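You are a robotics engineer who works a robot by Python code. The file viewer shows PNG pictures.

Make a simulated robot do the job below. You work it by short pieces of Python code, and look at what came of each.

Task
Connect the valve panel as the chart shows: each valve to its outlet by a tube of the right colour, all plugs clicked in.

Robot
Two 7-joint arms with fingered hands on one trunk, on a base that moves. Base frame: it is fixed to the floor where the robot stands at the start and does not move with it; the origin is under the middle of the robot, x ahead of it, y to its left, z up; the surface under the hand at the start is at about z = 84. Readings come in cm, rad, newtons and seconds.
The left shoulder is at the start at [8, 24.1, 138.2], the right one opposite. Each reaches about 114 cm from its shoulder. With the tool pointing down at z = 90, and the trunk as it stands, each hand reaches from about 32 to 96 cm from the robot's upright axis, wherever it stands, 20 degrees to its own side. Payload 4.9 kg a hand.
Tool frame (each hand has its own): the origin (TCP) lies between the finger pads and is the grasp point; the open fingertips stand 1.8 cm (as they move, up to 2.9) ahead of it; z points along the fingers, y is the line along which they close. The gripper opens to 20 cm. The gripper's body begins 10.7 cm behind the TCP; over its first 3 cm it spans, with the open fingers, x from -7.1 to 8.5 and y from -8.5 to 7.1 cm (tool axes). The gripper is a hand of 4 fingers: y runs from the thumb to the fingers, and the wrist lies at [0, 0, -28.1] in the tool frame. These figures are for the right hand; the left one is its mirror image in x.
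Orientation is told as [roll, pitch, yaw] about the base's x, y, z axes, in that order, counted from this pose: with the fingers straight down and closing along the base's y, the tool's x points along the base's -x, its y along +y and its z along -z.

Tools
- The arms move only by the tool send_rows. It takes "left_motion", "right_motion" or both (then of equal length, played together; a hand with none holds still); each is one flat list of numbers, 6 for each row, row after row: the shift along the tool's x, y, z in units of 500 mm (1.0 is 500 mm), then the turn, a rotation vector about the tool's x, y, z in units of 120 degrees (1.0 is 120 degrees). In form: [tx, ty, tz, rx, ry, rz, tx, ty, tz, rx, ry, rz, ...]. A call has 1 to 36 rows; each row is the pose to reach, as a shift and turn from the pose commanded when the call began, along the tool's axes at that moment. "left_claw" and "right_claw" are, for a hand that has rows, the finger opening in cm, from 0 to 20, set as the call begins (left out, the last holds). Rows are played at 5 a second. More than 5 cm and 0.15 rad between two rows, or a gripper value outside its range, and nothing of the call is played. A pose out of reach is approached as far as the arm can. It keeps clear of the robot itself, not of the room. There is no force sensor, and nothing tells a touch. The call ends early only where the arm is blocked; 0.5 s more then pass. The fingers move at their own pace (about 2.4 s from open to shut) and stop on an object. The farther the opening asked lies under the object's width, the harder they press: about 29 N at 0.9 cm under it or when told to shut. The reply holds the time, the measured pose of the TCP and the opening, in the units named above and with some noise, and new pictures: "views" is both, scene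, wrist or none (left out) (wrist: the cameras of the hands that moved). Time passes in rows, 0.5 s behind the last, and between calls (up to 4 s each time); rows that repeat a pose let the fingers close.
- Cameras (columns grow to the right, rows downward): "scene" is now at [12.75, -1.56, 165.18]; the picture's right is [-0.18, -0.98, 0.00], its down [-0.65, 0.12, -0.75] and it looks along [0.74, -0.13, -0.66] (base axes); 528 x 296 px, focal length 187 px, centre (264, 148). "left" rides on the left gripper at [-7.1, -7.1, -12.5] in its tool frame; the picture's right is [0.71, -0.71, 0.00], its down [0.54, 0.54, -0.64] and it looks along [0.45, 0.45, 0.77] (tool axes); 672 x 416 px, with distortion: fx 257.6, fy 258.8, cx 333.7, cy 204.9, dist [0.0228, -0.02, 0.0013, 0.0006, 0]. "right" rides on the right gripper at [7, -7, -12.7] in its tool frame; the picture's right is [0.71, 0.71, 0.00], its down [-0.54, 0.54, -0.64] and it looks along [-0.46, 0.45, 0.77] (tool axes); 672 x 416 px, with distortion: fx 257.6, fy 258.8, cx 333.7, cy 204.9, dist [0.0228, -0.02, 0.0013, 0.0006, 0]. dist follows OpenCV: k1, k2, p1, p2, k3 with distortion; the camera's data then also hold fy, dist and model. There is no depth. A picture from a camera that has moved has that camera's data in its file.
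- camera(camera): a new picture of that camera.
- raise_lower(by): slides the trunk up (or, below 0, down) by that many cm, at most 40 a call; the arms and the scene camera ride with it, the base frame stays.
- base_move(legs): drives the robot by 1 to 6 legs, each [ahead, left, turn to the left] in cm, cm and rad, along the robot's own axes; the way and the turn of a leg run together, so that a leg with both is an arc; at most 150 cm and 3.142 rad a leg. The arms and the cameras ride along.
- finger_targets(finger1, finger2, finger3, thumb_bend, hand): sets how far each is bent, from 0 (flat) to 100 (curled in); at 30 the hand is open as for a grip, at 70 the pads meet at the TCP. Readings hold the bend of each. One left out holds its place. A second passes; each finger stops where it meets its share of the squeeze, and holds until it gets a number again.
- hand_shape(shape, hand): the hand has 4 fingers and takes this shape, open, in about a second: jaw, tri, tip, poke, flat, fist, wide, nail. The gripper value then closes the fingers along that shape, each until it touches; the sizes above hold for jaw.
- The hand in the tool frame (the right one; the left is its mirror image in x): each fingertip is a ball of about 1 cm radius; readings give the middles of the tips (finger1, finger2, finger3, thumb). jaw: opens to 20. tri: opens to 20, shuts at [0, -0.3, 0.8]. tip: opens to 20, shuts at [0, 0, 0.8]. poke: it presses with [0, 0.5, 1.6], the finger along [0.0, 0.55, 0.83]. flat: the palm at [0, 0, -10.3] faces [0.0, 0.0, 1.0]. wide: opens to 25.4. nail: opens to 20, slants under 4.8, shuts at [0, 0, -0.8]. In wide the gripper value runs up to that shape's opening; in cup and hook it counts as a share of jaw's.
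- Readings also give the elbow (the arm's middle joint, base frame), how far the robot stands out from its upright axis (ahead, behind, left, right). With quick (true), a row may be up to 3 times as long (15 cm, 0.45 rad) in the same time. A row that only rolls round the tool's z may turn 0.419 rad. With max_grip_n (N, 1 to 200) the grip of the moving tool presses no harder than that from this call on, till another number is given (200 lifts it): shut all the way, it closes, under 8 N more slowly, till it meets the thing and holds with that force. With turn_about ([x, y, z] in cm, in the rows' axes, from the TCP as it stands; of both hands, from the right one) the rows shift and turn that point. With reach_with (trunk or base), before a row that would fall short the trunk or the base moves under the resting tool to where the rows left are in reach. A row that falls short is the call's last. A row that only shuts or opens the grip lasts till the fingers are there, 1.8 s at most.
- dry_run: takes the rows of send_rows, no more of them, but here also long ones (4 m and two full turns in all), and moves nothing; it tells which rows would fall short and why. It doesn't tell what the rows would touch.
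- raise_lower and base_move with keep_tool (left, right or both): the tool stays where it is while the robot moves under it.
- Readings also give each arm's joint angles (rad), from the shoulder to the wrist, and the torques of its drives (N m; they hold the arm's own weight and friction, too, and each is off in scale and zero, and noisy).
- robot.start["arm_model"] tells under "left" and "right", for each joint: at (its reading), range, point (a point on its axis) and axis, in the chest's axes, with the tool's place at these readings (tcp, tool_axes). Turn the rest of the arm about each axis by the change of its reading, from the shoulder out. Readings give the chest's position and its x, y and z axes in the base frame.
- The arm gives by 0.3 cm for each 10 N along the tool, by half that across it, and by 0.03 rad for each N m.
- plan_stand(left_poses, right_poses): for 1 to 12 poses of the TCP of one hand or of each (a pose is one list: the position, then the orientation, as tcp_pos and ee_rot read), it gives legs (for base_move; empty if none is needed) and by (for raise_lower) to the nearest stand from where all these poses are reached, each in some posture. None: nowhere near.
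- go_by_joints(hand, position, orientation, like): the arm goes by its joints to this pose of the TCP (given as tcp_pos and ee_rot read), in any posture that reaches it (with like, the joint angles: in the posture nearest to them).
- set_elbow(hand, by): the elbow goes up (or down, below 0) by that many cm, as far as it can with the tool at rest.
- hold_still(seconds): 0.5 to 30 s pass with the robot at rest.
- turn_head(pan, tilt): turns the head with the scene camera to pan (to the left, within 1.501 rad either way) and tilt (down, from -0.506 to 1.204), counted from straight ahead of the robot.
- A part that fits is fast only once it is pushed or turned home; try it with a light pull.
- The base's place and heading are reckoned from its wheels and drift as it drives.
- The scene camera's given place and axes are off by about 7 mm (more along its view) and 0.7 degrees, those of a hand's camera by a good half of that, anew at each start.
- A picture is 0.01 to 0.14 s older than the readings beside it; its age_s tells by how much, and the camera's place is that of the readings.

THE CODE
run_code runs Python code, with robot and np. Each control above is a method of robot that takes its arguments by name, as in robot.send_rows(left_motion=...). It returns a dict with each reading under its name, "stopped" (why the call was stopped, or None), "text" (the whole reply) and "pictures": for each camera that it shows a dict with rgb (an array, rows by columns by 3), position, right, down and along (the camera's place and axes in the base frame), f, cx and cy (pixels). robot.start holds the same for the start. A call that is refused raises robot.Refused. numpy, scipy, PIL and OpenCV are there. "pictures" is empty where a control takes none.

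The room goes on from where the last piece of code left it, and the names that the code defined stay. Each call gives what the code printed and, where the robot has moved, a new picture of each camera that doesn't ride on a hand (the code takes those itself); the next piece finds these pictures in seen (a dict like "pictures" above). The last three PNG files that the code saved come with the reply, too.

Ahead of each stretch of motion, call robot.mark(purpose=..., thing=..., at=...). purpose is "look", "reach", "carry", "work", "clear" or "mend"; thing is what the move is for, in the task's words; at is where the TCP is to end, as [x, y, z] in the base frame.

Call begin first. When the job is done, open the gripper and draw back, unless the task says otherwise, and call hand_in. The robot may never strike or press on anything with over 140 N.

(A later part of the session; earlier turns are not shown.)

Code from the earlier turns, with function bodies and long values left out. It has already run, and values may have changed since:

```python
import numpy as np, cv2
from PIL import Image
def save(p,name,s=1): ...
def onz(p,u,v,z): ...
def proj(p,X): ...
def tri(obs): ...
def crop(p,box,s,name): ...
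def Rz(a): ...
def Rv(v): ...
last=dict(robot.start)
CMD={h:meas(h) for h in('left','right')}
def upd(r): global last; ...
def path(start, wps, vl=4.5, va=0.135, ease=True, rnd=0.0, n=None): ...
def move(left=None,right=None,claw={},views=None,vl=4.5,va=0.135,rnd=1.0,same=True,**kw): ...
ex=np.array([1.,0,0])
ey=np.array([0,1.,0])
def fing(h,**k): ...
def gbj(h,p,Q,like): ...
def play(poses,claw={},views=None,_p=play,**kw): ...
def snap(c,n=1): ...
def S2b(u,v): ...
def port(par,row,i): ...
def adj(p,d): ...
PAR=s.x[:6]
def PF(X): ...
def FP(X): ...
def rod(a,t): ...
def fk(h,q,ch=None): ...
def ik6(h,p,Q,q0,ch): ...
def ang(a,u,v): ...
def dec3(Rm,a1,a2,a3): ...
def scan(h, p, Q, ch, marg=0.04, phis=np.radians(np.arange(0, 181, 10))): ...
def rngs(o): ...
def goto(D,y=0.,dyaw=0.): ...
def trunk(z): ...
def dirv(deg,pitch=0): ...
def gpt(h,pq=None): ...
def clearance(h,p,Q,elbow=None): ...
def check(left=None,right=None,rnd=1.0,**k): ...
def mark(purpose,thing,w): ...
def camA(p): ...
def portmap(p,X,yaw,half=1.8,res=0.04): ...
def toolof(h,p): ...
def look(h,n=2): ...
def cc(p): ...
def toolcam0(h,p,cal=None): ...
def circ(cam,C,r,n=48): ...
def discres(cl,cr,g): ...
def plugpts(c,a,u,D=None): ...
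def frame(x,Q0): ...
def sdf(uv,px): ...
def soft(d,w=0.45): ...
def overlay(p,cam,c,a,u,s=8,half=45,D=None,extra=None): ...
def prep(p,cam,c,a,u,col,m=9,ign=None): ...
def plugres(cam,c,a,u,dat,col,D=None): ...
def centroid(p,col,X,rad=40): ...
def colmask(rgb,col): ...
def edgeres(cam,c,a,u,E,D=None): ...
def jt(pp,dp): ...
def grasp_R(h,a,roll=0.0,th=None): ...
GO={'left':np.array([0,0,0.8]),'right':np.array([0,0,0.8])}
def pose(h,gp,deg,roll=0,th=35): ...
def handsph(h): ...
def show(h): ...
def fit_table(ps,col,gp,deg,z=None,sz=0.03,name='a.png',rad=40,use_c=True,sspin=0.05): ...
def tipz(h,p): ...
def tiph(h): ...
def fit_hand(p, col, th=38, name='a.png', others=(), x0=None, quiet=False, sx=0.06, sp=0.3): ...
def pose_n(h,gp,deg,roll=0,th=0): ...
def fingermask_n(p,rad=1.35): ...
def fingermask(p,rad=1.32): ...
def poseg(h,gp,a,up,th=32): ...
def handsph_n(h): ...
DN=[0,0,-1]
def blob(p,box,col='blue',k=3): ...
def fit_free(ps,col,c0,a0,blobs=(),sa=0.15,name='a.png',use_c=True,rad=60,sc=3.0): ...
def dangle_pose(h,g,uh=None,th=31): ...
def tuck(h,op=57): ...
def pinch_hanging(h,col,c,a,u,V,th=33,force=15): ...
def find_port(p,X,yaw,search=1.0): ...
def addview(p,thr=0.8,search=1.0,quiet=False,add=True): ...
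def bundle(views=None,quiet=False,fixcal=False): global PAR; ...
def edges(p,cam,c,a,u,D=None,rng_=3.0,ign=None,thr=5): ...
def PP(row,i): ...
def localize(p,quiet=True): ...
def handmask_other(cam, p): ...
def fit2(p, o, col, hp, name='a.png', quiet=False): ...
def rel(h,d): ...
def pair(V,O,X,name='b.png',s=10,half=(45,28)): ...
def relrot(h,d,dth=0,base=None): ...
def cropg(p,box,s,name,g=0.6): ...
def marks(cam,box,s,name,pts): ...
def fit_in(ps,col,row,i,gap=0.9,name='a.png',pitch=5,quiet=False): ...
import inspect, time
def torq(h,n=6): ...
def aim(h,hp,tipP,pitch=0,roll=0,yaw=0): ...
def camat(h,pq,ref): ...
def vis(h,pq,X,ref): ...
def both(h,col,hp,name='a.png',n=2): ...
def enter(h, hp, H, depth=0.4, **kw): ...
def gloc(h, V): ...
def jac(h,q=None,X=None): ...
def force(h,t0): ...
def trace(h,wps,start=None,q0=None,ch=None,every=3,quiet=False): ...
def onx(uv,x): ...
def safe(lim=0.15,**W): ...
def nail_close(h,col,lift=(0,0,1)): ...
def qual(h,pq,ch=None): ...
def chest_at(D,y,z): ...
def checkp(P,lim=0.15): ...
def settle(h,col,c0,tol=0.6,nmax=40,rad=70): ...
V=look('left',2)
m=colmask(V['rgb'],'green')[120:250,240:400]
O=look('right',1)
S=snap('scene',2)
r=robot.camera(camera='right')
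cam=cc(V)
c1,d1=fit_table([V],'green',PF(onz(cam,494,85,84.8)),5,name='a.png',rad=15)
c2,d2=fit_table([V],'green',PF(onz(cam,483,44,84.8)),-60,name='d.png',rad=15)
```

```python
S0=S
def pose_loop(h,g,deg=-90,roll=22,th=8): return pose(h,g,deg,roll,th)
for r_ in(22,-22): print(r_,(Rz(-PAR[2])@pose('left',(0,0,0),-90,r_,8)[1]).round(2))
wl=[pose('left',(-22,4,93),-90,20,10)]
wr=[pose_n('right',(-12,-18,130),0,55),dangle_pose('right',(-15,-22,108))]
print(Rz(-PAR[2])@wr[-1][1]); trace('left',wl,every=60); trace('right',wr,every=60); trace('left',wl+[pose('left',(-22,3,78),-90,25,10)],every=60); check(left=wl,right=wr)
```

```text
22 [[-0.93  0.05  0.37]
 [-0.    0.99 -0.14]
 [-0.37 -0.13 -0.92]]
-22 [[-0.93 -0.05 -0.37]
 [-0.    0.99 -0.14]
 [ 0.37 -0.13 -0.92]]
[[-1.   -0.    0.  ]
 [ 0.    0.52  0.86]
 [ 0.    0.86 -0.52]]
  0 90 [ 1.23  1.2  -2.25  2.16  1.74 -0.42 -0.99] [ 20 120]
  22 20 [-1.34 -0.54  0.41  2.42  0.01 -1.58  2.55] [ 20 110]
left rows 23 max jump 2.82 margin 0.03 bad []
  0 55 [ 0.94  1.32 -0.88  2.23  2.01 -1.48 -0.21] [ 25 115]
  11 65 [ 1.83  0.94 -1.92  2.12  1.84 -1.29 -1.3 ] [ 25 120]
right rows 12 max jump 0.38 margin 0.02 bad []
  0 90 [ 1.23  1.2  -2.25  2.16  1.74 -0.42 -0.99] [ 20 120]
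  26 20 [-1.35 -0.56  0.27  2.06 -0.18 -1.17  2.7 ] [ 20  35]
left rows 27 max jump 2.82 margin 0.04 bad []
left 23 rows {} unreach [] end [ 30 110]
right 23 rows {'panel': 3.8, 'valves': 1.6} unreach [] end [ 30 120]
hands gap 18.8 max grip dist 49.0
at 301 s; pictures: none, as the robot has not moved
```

```python
for g in((-21,6,92),(-21,6,80)):
    for th in(0,15,30):
        print(g,th,[[round(float(qual('left',pose('left',g,d,r_,th))),2) for r_ in(-20,0,20)] for d in(-90,-45,0,45)])
print([ (Rz(-PAR[2])@pose('left',(0,0,0),d,20,15)[1])[:,2].round(2) for d in(-90,-45,0,45)])
cam=S0
for z in(84.4,81,78):
    print(z,[PF(onz(cam,215+u/11,205+v/11,z)).round(1).tolist() for u,v in((480,575),(478,650),(440,750),(380,845),(290,888),(200,860),(170,790),(178,650))])
```

```text
(-21, 6, 92) 0 [[0.14, 0.23, 0.2], [0.42, 0.31, 0.32], [0.27, 0.31, 0.39], [0.17, 0.31, 0.47]]
(-21, 6, 92) 15 [[0.3, 0.27, 0.15], [0.3, 0.2, 0.2], [0.17, 0.22, 0.28], [0.18, 0.31, 0.37]]
(-21, 6, 92) 30 [[0.47, 0.29, 0.19], [0.14, 0.15, 0.17], [0.15, 0.2, 0.17], [0.15, 0.24, 0.3]]
(-21, 6, 80) 0 [[0.32, 0.29, 0.35], [0.3, 0.32, 0.28], [0.53, 0.32, 0.37], [0.44, 0.32, 0.44]]
(-21, 6, 80) 15 [[0.47, 0.49, 0.43], [0.2, 0.2, 0.21], [0.45, 0.48, 0.26], [0.45, 0.28, 0.36]]
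(-21, 6, 80) 30 [[0.43, 0.56, 0.49], [0.29, 0.3, 0.31], [0.45, 0.41, 0.17], [0.2, 0.23, 0.3]]
[array([ 0.33, -0.26, -0.91]), array([ 0.42,  0.05, -0.91]), array([ 0.26,  0.33, -0.91]), array([-0.05,  0.42, -0.91])]
84.4 [[-14.1, -4.6, 84.4], [-16.8, -4.1, 84.4], [-19.9, -2.2, 84.4], [-22.6, 0.5, 84.4], [-23.3, 3.9, 84.4], [-21.9, 7.1, 84.4], [-19.5, 8.1, 84.4], [-14.8, 7.7, 84.4]]
81 [[-13.0, -4.7, 81.0], [-15.8, -4.2, 81.0], [-19.0, -2.2, 81.0], [-21.8, 0.5, 81.0], [-22.6, 4.1, 81.0], [-21.1, 7.5, 81.0], [-18.6, 8.5, 81.0], [-13.7, 8.0, 81.0]]
78 [[-12.0, -4.8, 78.0], [-14.9, -4.3, 78.0], [-18.2, -2.2, 78.0], [-21.1, 0.6, 78.0], [-21.9, 4.3, 78.0], [-20.3, 7.7, 78.0], [-17.7, 8.8, 78.0], [-12.7, 8.3, 78.0]]
at 301 s; pictures: none, as the robot has not moved
```

```python
wl=[pose('left',(-21.5,7,91),45,-10,8)]
wr=[pose_n('right',(-13,-16,132),0,55),dangle_pose('right',(-15,-20,108))]
trace('left',wl,every=60); trace('right',wr,every=60); safe(left=wl,right=wr)
mark('mend','green tube, its loop',wl); move(left=wl,right=wr,claw={'right':8},max_grip_n=200)
tuck('right',62); V=look('left'); save(V,'a.png',2); O=look('right'); save(O,'b.png',2); show('left'); show('right')
```

```text
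0 90 [ 1.2   1.21 -2.22  2.16  1.66 -0.48 -0.98] [ 20 130]
  10 90 [ 0.6   1.22 -2.36  2.34  0.53 -1.41 -0.31] [ 20 120]
left rows 11 max jump 0.21 margin 0.21 bad []
  0 55 [ 0.94  1.32 -0.88  2.23  2.01 -1.48 -0.21] [ 25 115]
  11 60 [ 1.85  0.87 -1.92  2.15  1.77 -1.32 -1.25] [ 20 120]
right rows 12 max jump 0.35 margin 0.02 bad []
left 12 rows {'table': 5.4} unreach [] end [ 30 120]
right 12 rows {'panel': 3.8, 'valves': 1.6} unreach [] end [ 30 120]
hands gap 21.5 max grip dist 48.5
right [45.0, 50.0, 39.0, 100.0] [[7.11, 0.03, 1.36], [-0.05, 5.87, 0.79], [-8.41, -0.05, 1.64], [0.05, 3.41, -4.94]] 8.6
right [62.0, 62.0, 61.0, 99.0] [[3.0, 0.04, 0.79], [-0.02, 3.11, 0.74], [-3.21, 0.05, 0.9], [0.05, 3.41, -4.94]] 5.87
right [62.0, 79.0, 62.0, 100.0] [[3.0, 0.04, 0.79], [0.05, -0.12, -1.22], [-3.03, 0.02, 0.87], [0.02, 3.39, -5.05]] 5.96
left grip [-21.27   7.01  90.85] q [ 0.59  1.22 -2.36  2.35  0.53 -1.42 -0.29] elbow [-13.66  44.79 131.74] tips [[-2.95, 0.03, 0.78], [0.03, -0.63, -1.58], [3.04, 0.06, 0.91], [0.01, 3.27, -5.28]]
right grip [-14.97 -19.82 108.06] q [ 1.86  0.85 -1.91  2.17  1.76 -1.34 -1.23] elbow [-54.42 -56.54 119.29] tips [[3.0, 0.04, 0.79], [0.05, -0.12, -1.22], [-3.03, 0.02, 0.87], [0.02, 3.39, -5.05]]
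at 309 s; pictures: scene, a.png, b.png
```

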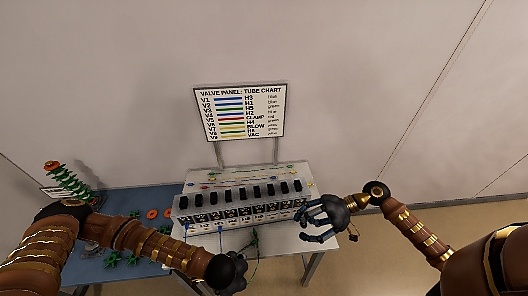

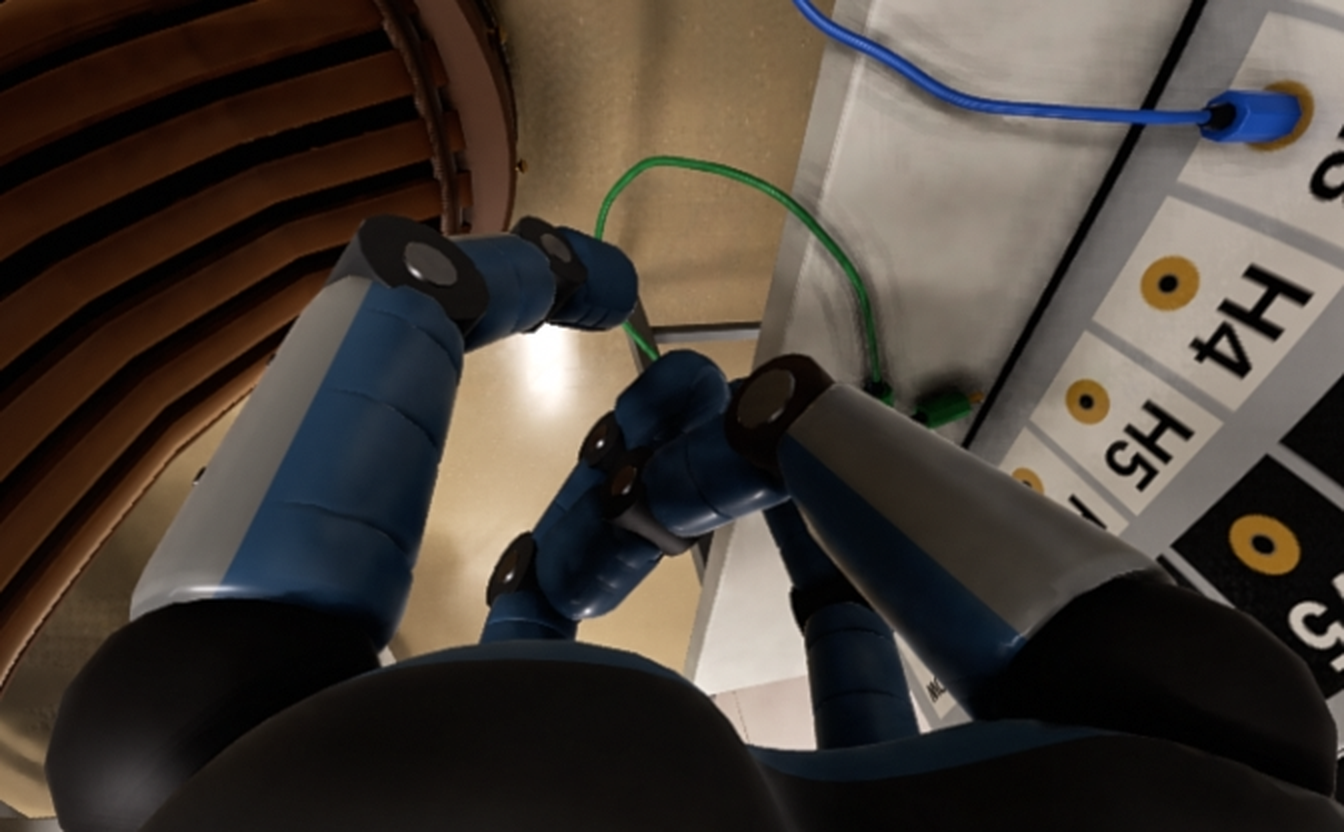

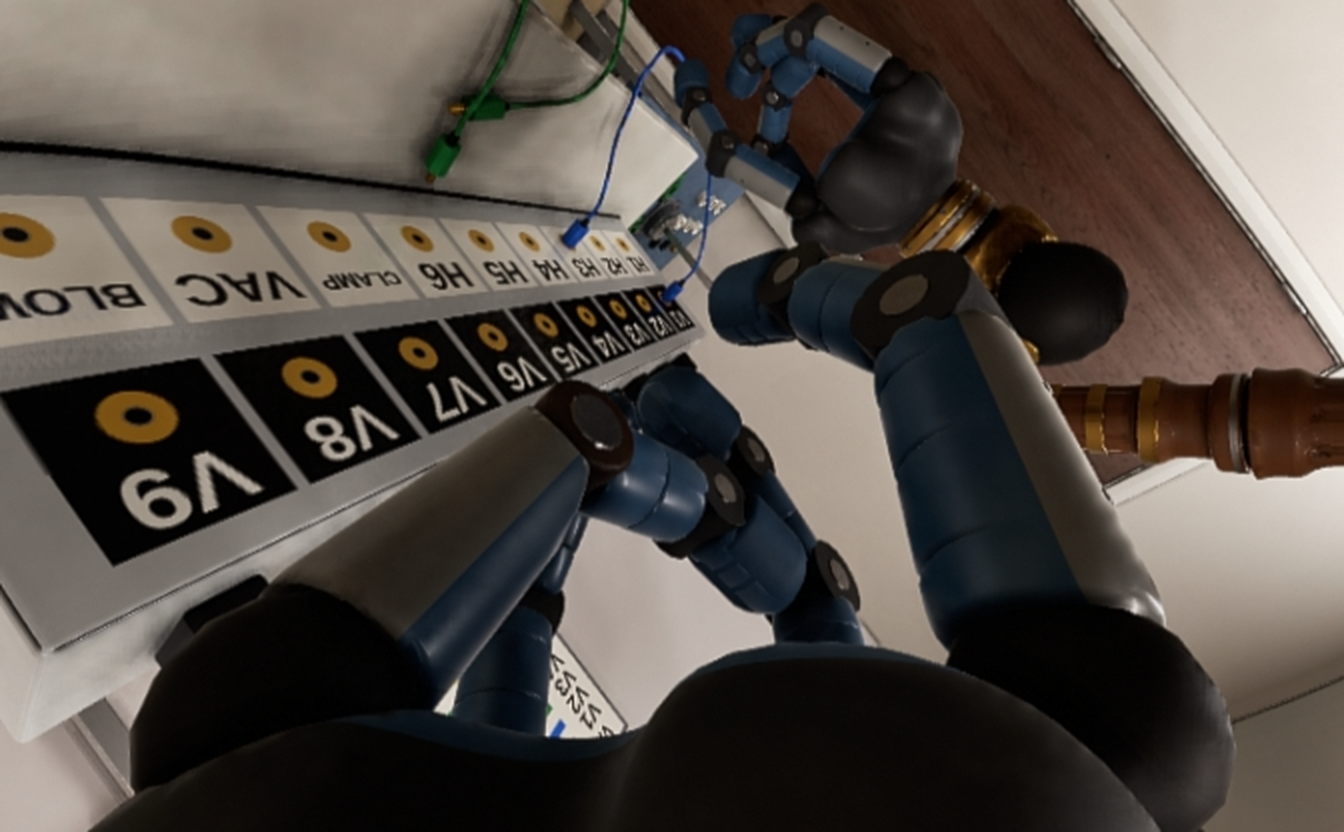

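```python
sp=np.array([(480,575),(478,650),(440,750),(380,845),(290,888),(200,860),(170,790),(178,650)])/11+[215,205]
off=(np.array([(440,298),(428,408)])/11+[215,205]-proj(S0,np.array([FP(c1),FP(c2)]))).mean(0); print(off)
from scipy.interpolate import splprep,splev
tck,_=splprep((sp-off).T,s=0.2); cur=np.array(splev(np.linspace(0,1,300),tck)).T
cam=cc(V)
for uv in np.array([(640,340),(597,235),(605,205),(625,178),(655,162),(700,166),(750,180),(800,212)])/2:
    zs=np.arange(70,88,0.25); X=np.array([onz(cam,*uv,z) for z in zs]); d=np.linalg.norm(proj(S0,X)[:,None]-cur[None],axis=2).min(1); k=d.argmin(); print(uv,PF(X[k]).round(1),d[k].round(2),zs[d<1.0][[0,-1]] if (d<1).any() else '')
camo=cc(O)
for uv in np.array([(750,180),(800,212),(845,262)])/2:
    zs=np.arange(78,88,0.25); X=np.array([onz(cam,*uv,z) for z in zs]); cu=np.array([(626,0),(622,30),(612,62),(592,90),(560,102),(520,103)])/2
    t2,_=splprep(cu.T,s=0.5); c2_=np.array(splev(np.linspace(0,1,100),t2)).T; d=np.linalg.norm(proj(camo,X)[:,None]-c2_[None],axis=2).min(1); k=d.argmin(); print('R',PF(X[k]).round(1),d[k].round(1))
```

```text
[ 1.58 -2.17]
[320. 170.] [-20.6  -0.2  78.8] 0.12 [78.   79.25]
[298.5 117.5] [-22.5   6.   78.5] 0.29 [75.   81.75]
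[302.5 102.5] [-21.6   6.   74.5] 0.06 [70.25 79.5 ]
[312.5  89. ] [-21.    8.5  78.2] 0.07 [76.25 79.5 ]
[327.5  81. ] [-19.7   9.4  79. ] 0.11 [78. 80.]
[350.  83.] [-17.6   9.2  79.2] 0.11 [78.25 80.25]
[375.  90.] [-14.9   8.2  78.8] 0.06 [77.75 79.75]
[400. 106.] [-14.8   8.7  84.2] 1.66 
R [-16.4   9.5  82.5] 0.8
R [-14.7   8.6  84. ] 0.9
R [-12.6   6.6  84.8] 0.7
at 309 s; pictures: none, as the robot has not moved
```

```python
V0=V; wl=[pose('left',(-21.6,7.3,81.5),53,-10,8)]; check(left=wl)
mark('mend','green tube, its loop',[pose('left',(-21.6,7.3,78),53,-10,8)]); move(left=wl,vl=3)
V=look('left'); save(V,'a.png',2)
def tubepts(p,col,box):
    m=colmask(p['rgb'],col)>0.6; x0,y0,x1,y1=box; mm=np.zeros_like(m); mm[y0:y1,x0:x1]=m[y0:y1,x0:x1]
    dt=cv2.distanceTransform(mm.astype(np.uint8),cv2.DIST_L2,5); rid=(dt>=cv2.dilate(dt,np.ones((3,3),np.uint8))-0.01)&(dt>=1); yy,xx=np.nonzero(rid); return np.c_[xx,yy]+.5,dt[yy,xx]
pts,wd=tubepts(V,'green',(200,60,420,230)); c0=cc(V0)
for uv in np.array([(597,235),(605,205),(625,178),(655,162),(700,166)])/2:
    zs=np.arange(72,86,0.2); X=np.array([onz(c0,*uv,z) for z in zs]); d=np.linalg.norm(proj(cc(V),X)[:,None]-pts[None],axis=2).min(1); k=d.argmin(); print(uv,PF(X[k]).round(1),d[k].round(2),zs[d<1.5][[0,-1]] if (d<1.5).any() else '')
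```

```text
left 4 rows {'table': -4.1} unreach [] end [ 30 100]
hands gap 20.4 max grip dist 38.9
[298.5 117.5] [-22.5   6.2  79. ] 1.05 [78.2 79.2]
[302.5 102.5] [-22.    7.5  78.8] 0.68 [78.6 79.2]
[312.5  89. ] [-21.1   8.9  79.4] 0.19 [79.  79.6]
[327.5  81. ] [-19.8   9.6  79.8] 0.25 [79.4 80.2]
[350.  83.] [-18.    9.5  80.4] 0.28 [79.6 81.2]
at 311 s; pictures: scene, a.png
```

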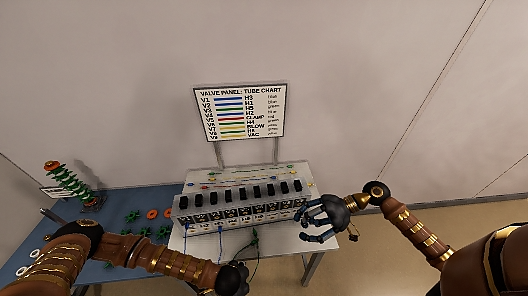

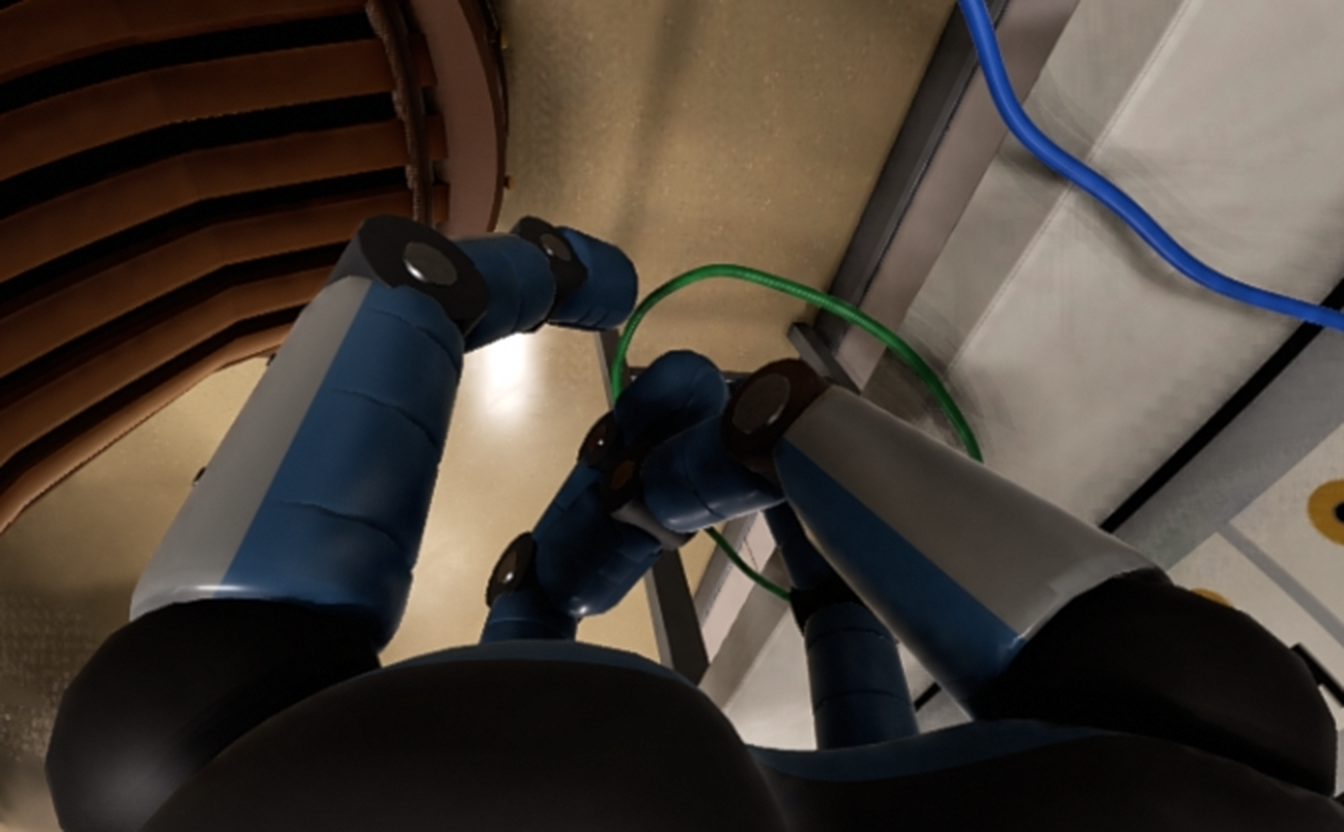

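```python
wl=[pose('left',(-21.65,7.7,77.9),55,-10,8)]; move(left=wl,vl=2,max_grip_n=30)
fing('left',finger1=72,finger3=72); r=upd(robot.hold_still(seconds=0.5)); print(r['left_fingertips'],r['left_bend'])
V=look('left'); cropg(V,(260,110,440,260),6,'a.png')
```

```text
left off by [ 0.39 -0.21 -0.05] [-0.   -0.01 -0.01]
left [70.0, 81.0, 71.0, 100.0] [[-0.86, 0.0, 0.73], [0.03, -0.62, -1.58], [0.88, 0.02, 0.65], [0.01, 3.27, -5.28]] 5.4
[[-0.86, 0.0, 0.73], [-0.02, -0.45, -1.49], [0.88, 0.02, 0.65], [0.01, 3.27, -5.28]] [70.0, 81.0, 71.0, 100.0]
at 315 s; pictures: scene, a.png
```

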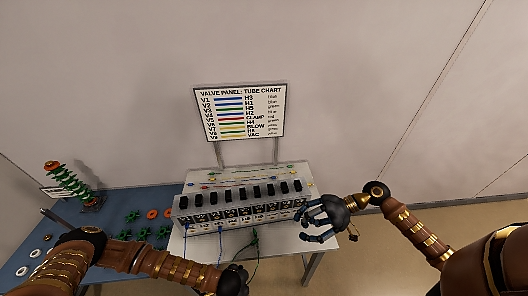

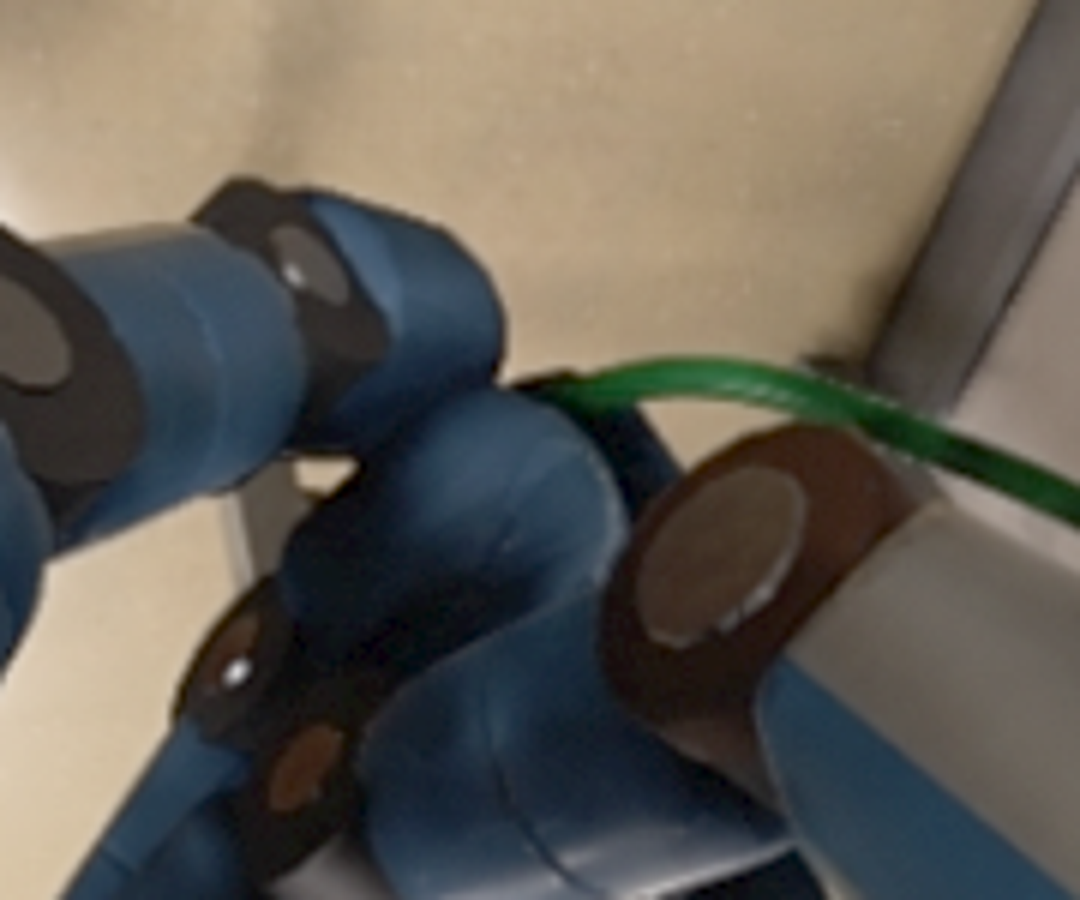

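```python
for g in((-13,3,104),(-13,3,126)):
    print(g,[[round(float(qual('left',pose('left',g,d,r_,8))),2) for r_ in(-40,-20,0,20)] for d in(0,30,60,90)])
wl=[pose('left',(-21,7,86),55,-10,8),pose('left',(-18,5.5,92),55,-10,8)]; check(left=wl)
mark('mend','green tube, its loop',wl); move(left=wl,vl=2.5)
V=look('left'); O=look('right'); save(V,'a.png',2); save(O,'b.png',2)
```

```text
(-13, 3, 104) [[0.21, 0.18, 0.26, 0.43], [0.05, 0.12, 0.3, 0.5], [0.04, 0.13, 0.35, 0.51], [0.17, 0.23, 0.4, 0.6]]
(-13, 3, 126) [[0.0, 0.06, 0.17, 0.26], [0.0, 0.0, 0.21, 0.27], [0.0, 0.0, 0.26, 0.28], [0.0, 0.11, 0.32, 0.4]]
left 5 rows {'table': -5.8} unreach [] end [ 30 120]
hands gap 17.3 max grip dist 40.2
at 317 s; pictures: scene, a.png, b.png
```

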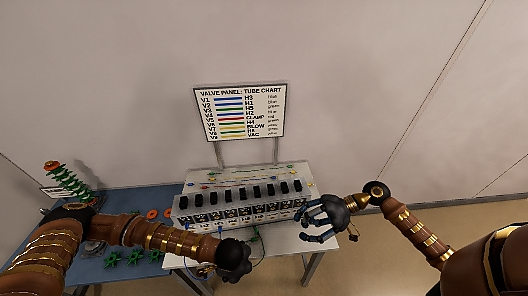

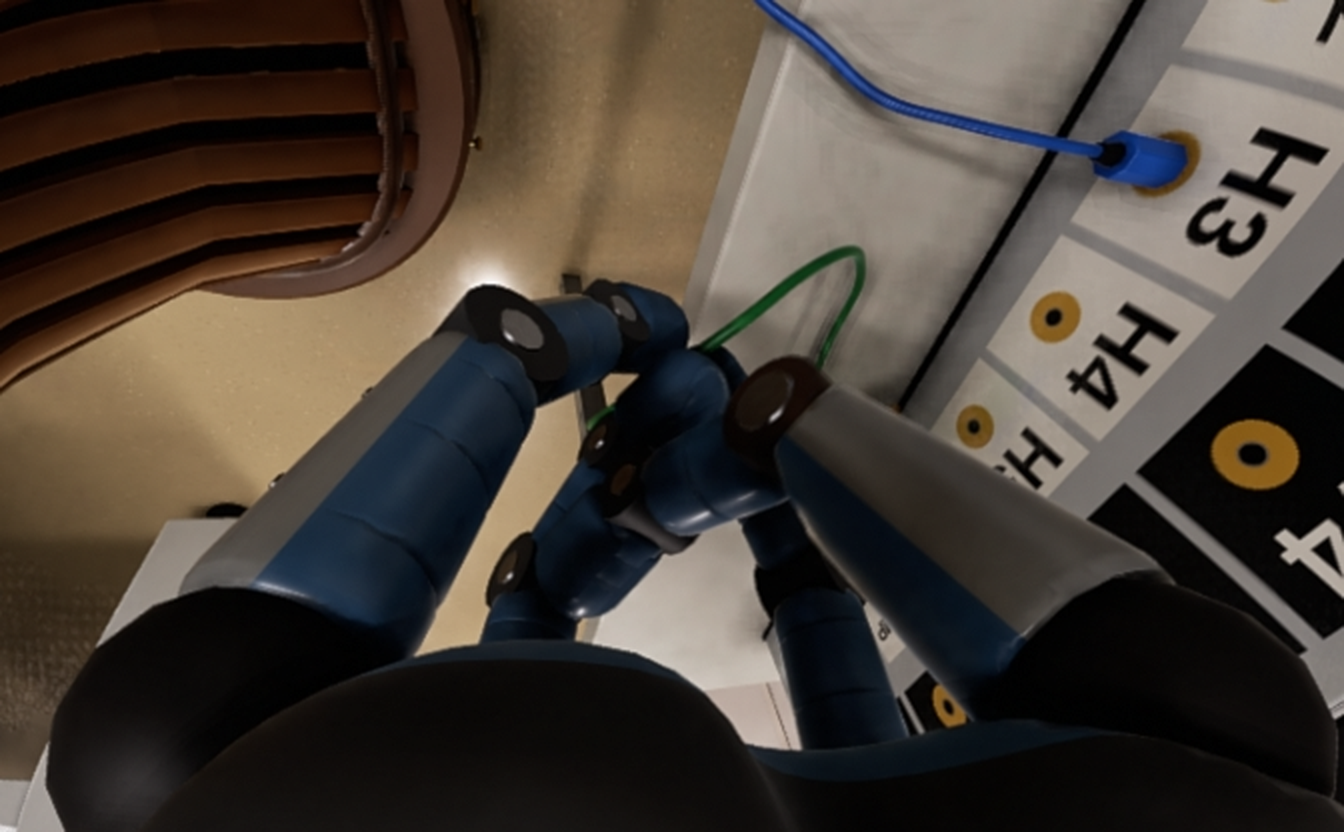

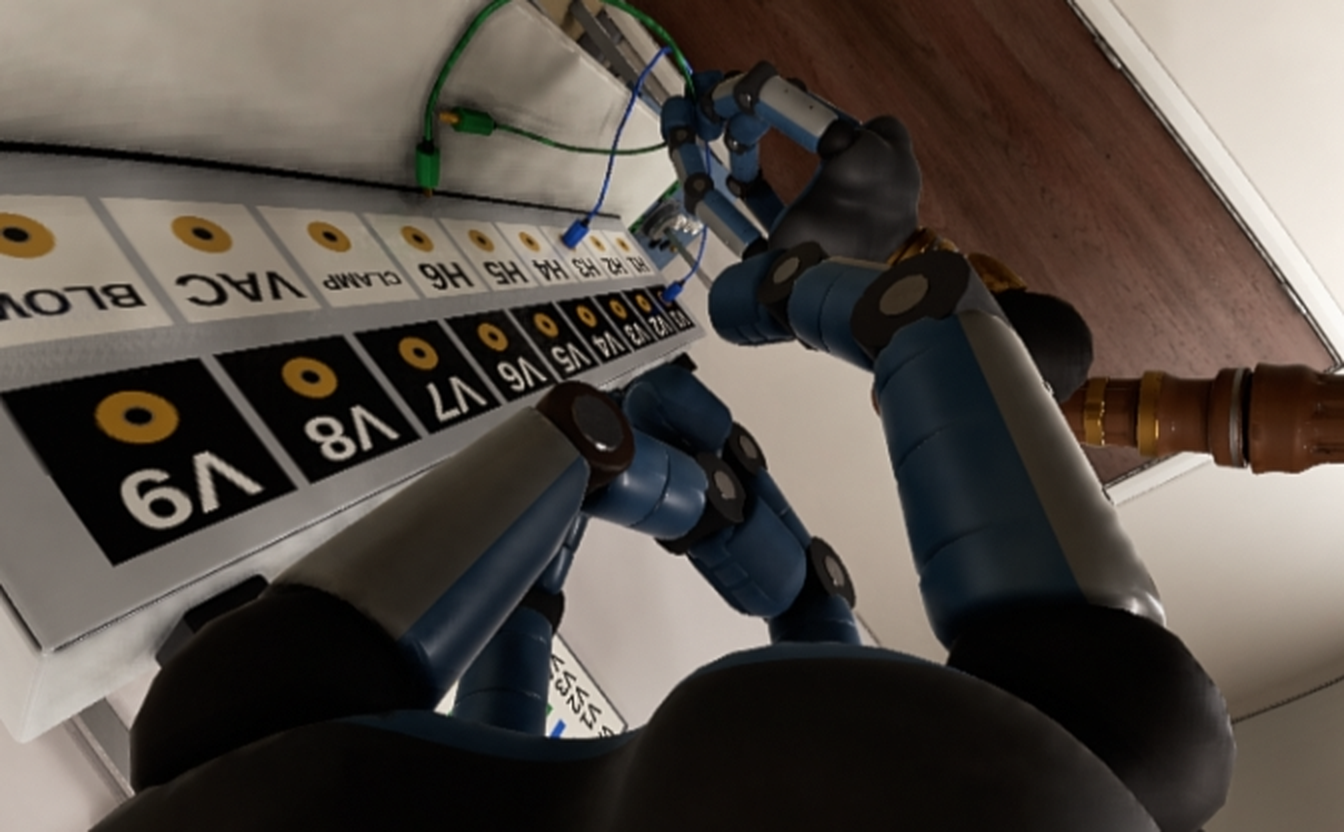

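```python
wl=[pose('left',(-12,3,102),62,0,8),pose('left',(-11,2,112),70,0,8),pose('left',(-12,2,124),75,0,8)]
wr=[dangle_pose('right',(-14,-13,98.5))]
pl_=path(CMD['left'],wl,2.3,0.11,rnd=1.5); pr_=path(CMD['right'],wr,2.5,0.135); pr_=[CMD['right']]*(len(pl_)-len(pr_))+pr_
assert checkp({'left':pl_,'right':pr_})
mark('mend','green tube',wl); play({'left':pl_,'right':pr_})
V=look('right',1); O=look('left',1); save(V,'a.png',2); save(O,'b.png',2)
```

```text
left 16 rows {} unreach []
right 16 rows {} unreach []
hands gap 14.9 max grip dist 29.7
at 322 s; pictures: scene, a.png, b.png
```

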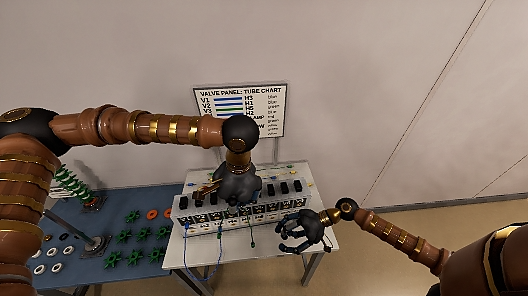

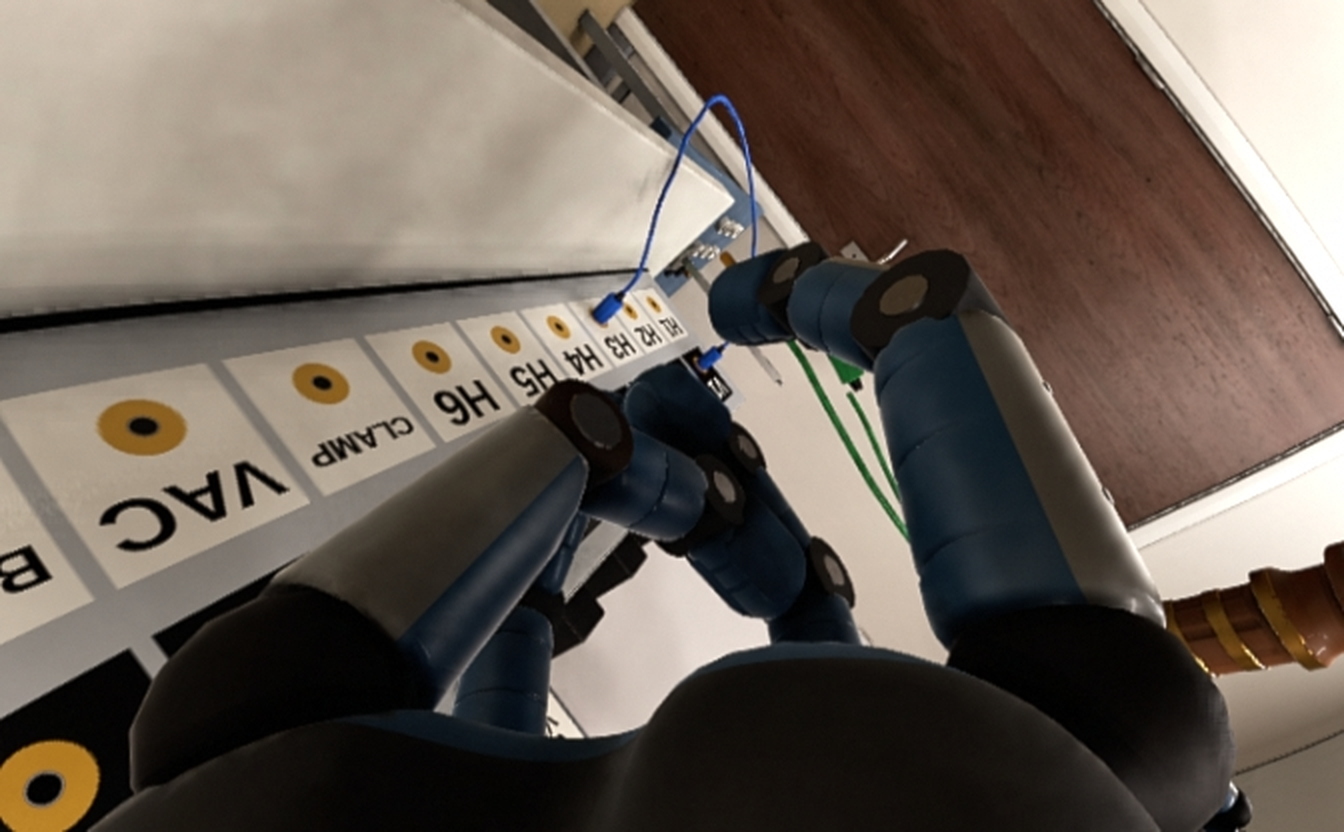

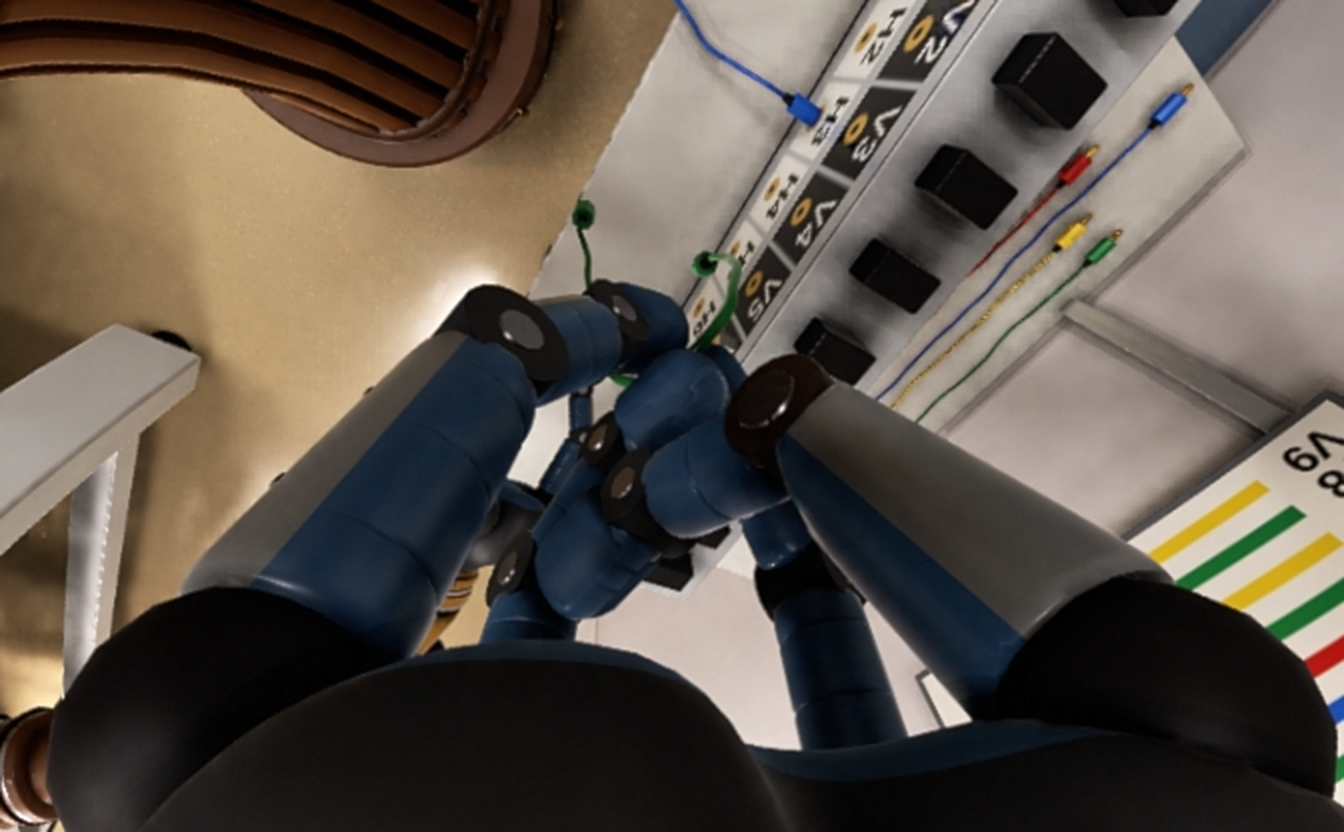

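```python
def blob(p,col,uv,rad=25,k=3):
    m=(colmask(p['rgb'],col)>0.6).astype(np.uint8); m=cv2.morphologyEx(m,cv2.MORPH_OPEN,np.ones((k,k),np.uint8))
    n,lab,st,cen=cv2.connectedComponentsWithStats(m)
    if n<2: return None
    d=np.linalg.norm(cen[1:]+.5-uv,axis=1); j=d.argmin(); return cen[j+1]+.5 if d[j]<rad else None
hist=[]
for k in range(14):
    O=look('left',1); hist.append(blob(O,'green',np.array([291,107]),40,5)); time.sleep(0.2)
print([None if x is None else x.round(1).tolist() for x in hist])
V=look('right',2); O=look('left',2); cropg(V,(320,90,470,230),6,'a.png'); cropg(O,(250,70,400,200),6,'b.png')
```

```text
[[301.6, 112.5], [302.7, 111.4], [302.7, 110.9], [302.7, 111.3], [303.0, 111.3], [302.4, 112.0], [303.0, 111.3], [303.0, 111.3], [302.7, 111.3], [303.0, 111.3], [302.5, 111.6], [303.0, 111.3], [302.4, 111.9], [303.0, 111.3]]
at 328 s; pictures: a.png, b.png
```

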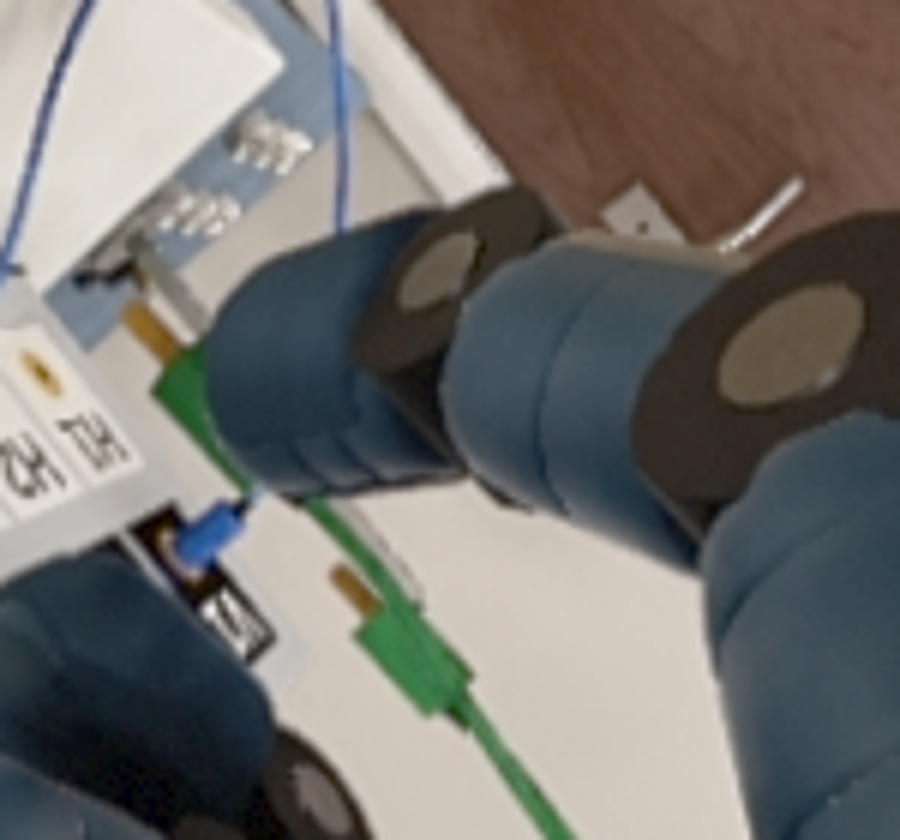

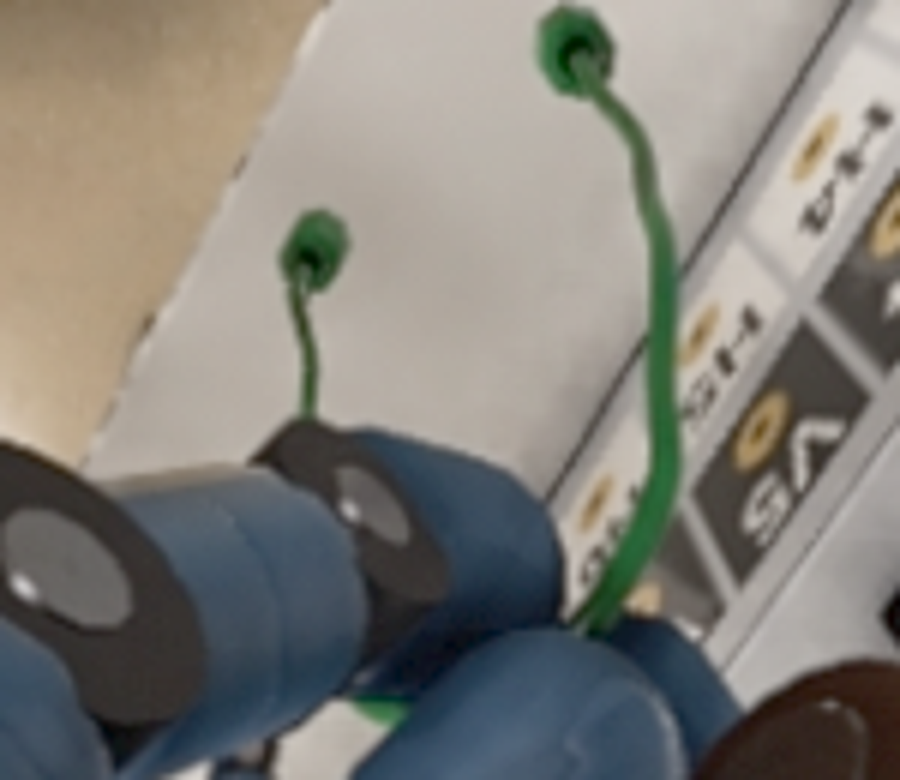

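```python
X1,e=tri([(cc(V),320+222/6,90+420/6),(cc(O),250+315/6,70+250/6)]); X2,e2=tri([(cc(V),320+413/6,90+657/6),(cc(O),250+575/6,70+50/6)]); X1=PF(X1);X2=PF(X2); print(X1,e,X2,e2)
w=[dangle_pose('right',X1+[0,-3.6,0.3])]; safe(right=w); mark('reach','green tube, hanging plug',[dangle_pose('right',X1)]); move(right=w,vl=3,max_grip_n=15)
V=look('right',2); O=look('left',2); uv=blob(O,'green',proj(cc(O),FP(X1))[0],20,5)
c,a,u=fit_free([V],'green',X1,DN,blobs=[(O,uv)],rad=30)
```

```text
[-12.68  -1.57  97.32] [array([ 0.6, -0.7]), array([0.5, 0.5])] [-10.45   5.87 103.53] [array([ 0.1, -0.2]), array([0.2, 0.2])]
right 2 rows {'panel': 4.8} unreach [] end [ 30 110]
hands gap 18.5 max grip dist 28.8
green [-12.75  -1.52  97.14] a [ 0.1   0.04 -0.99] u [-0.47 -0.88 -0.09] rms 0.17 n 103 sd [0.11 0.05 0.02] [0.5 1.8 4.6]
at 330 s; pictures: scene, a.png
```

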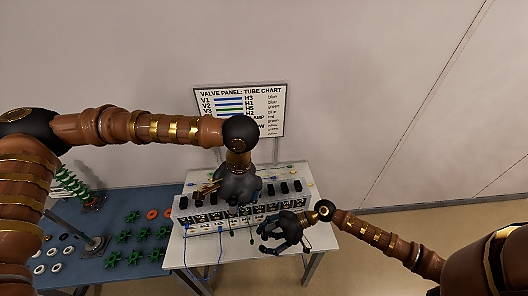

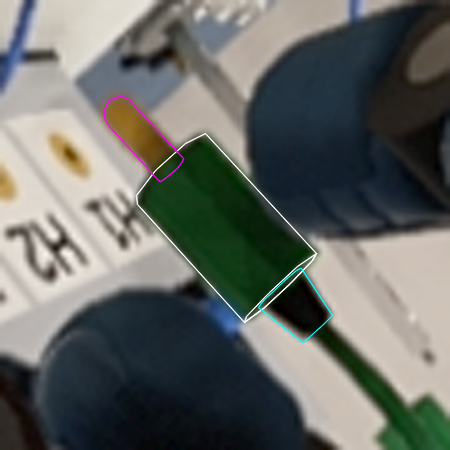

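```python
def pinch(h,col,c,a,u,V,th=33,force=15,deep=0.2,want=None,back=0.3):
    g=c-a*back; want=((ey if h=='left' else -ey)-0.1*ex) if want is None else want
    uh=max([Rv(a*k*np.pi/4)@u for k in range(8)],key=lambda v:v@want)
    t,Q=V['tool']; d=CMD[h][0]-t; d=d if np.linalg.norm(d)<0.35 else d*0; print('cmd-cam',d.round(2),'uh',uh.round(2))
    w=[poseg(h,g+uh*2.3,a,uh,th),poseg(h,g-uh*deep,a,uh,th)]; w=[(p+0.5*d,Q) for p,Q in w]
    safe(**{h:w}); mark('reach',col+' tube, hanging plug',w); move(**{h:w},vl=1.6,max_grip_n=force)
    V0=look(h,2); hp=fit_hand(V0,col,th,sx=1,name='a.png',sp=0.08)
    t=np.radians(th); a0=np.array([0,-np.cos(t),np.sin(t)]); u0=np.array([0,-np.sin(t),-np.cos(t)]); e=hp['c']-(GO[h]+a0*back+u0*deep); print('offset x,along,up',e[0].round(2),(e@a0).round(2),(e@u0).round(2))
    if abs(e[0])>0.5 or abs(e@a0)>0.25 or abs(e@u0)>0.25:
        assert np.linalg.norm(e)<1.5; p,Q=CMD[h]; move(**{h:[(p+Q@e,Q)]})
    fing(h,finger1=70,finger3=70)
    for k in range(4):
        T=np.array(last[h+'_fingertips']); s=np.linalg.norm(T[0]-T[2])
        if s<3.25: break
        upd(robot.hold_still(seconds=0.5))
    print('spacing',round(s,2),T.tolist()); V1=look(h,2); return fit_hand(V1,col,th,name='b.png',sp=0.08)
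hpR=pinch('right','green',c,a,u,V)
```

```text
cmd-cam [-0.07  0.03  0.07] uh [ 0.29 -0.96 -0.01]
right 4 rows {'panel': 2.9, 'valves': 4.9} unreach [] end [ 30 110]
hands gap 15.8 max grip dist 27.8
right c [ 0.16 -0.27  1.21] tip [ 0.15 -2.51  2.73] theta 34.1 yaw 0.3 spin -23 pinch behind/above 0.47 0.21 rms 0.24 n 126 sd [0.05 0.04 0.1 ] [0.7 1.2]
offset x,along,up 0.16 0.16 -0.4
right [67.0, 81.0, 66.0, 100.0] [[1.71, -0.06, 0.89], [-0.02, -0.49, -1.62], [-1.78, 0.02, 0.89], [-0.05, 3.3, -5.41]] 5.76
spacing 3.23 [[1.65, -0.06, 1.11], [-0.02, -0.49, -1.62], [-1.58, -0.02, 1.08], [0.08, 3.26, -5.26]]
right c [-0.04 -0.12  1.47] tip [-0.03 -2.36  2.97] theta 33.7 yaw -0.1 spin 22 pinch behind/above 0.27 0.27 rms 0.16 n 98 sd [0.07 0.05 0.12] [0.9 1.3]
at 334 s; pictures: scene, a.png, b.png
```

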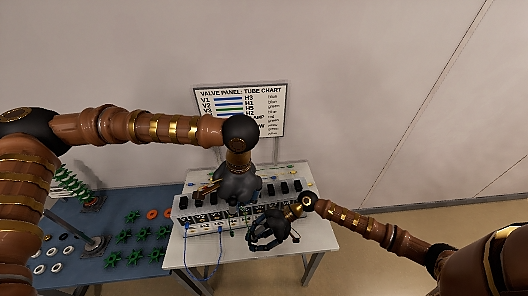

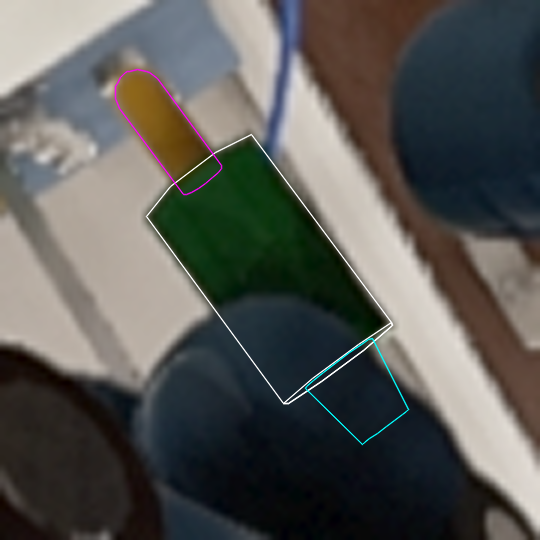

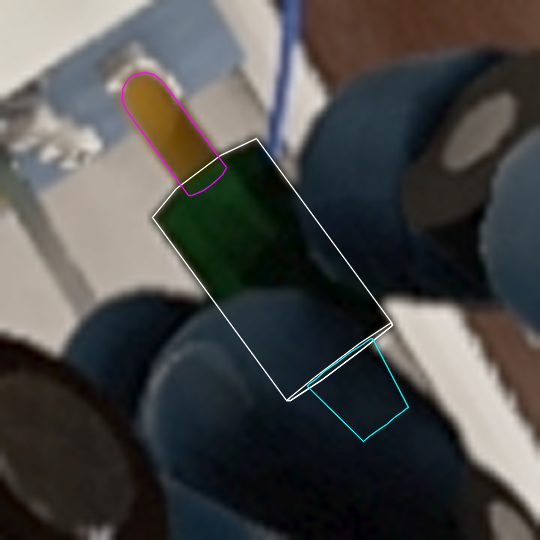

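```python
O=look('left',4); V=look('right',3); p,Q=V['tool']; uv=proj(cc(O),p+Q@hpR['c'])[0]; x,y=uv.astype(int)
im=(255*(O['rgb'][y-25:y+25,x-25:x+25]/255.)**0.7).astype(np.uint8); im=cv2.resize(im,None,fx=16,fy=16,interpolation=cv2.INTER_CUBIC)
for T in V['tips'][[0,2]]:
    z=(proj(cc(O),circ(cc(O),p+Q@T,0.95,30))-[x-25,y-25])*16; cv2.polylines(im,[z.astype(np.int32)],True,(255,255,0),1)
z=(proj(cc(O),plugpts(p+Q@hpR['c'],Q@hpR['a'],Q@hpR['u'])[0])-[x-25,y-25])*16; cv2.polylines(im,[z[8:].astype(np.int32)],True,(255,255,255),1)
Image.fromarray(im).save('a.png'); cropg(V,(300,130,390,220),10,'b.png',0.5); r=upd(robot.hold_still(seconds=0.5)); print(r['right_fingertips'])
```

```text
[[1.65, 0.03, 1.13], [-0.02, -0.49, -1.62], [-1.59, -0.15, 1.11], [0.08, 3.26, -5.26]]
at 334 s; pictures: scene, a.png, b.png
```

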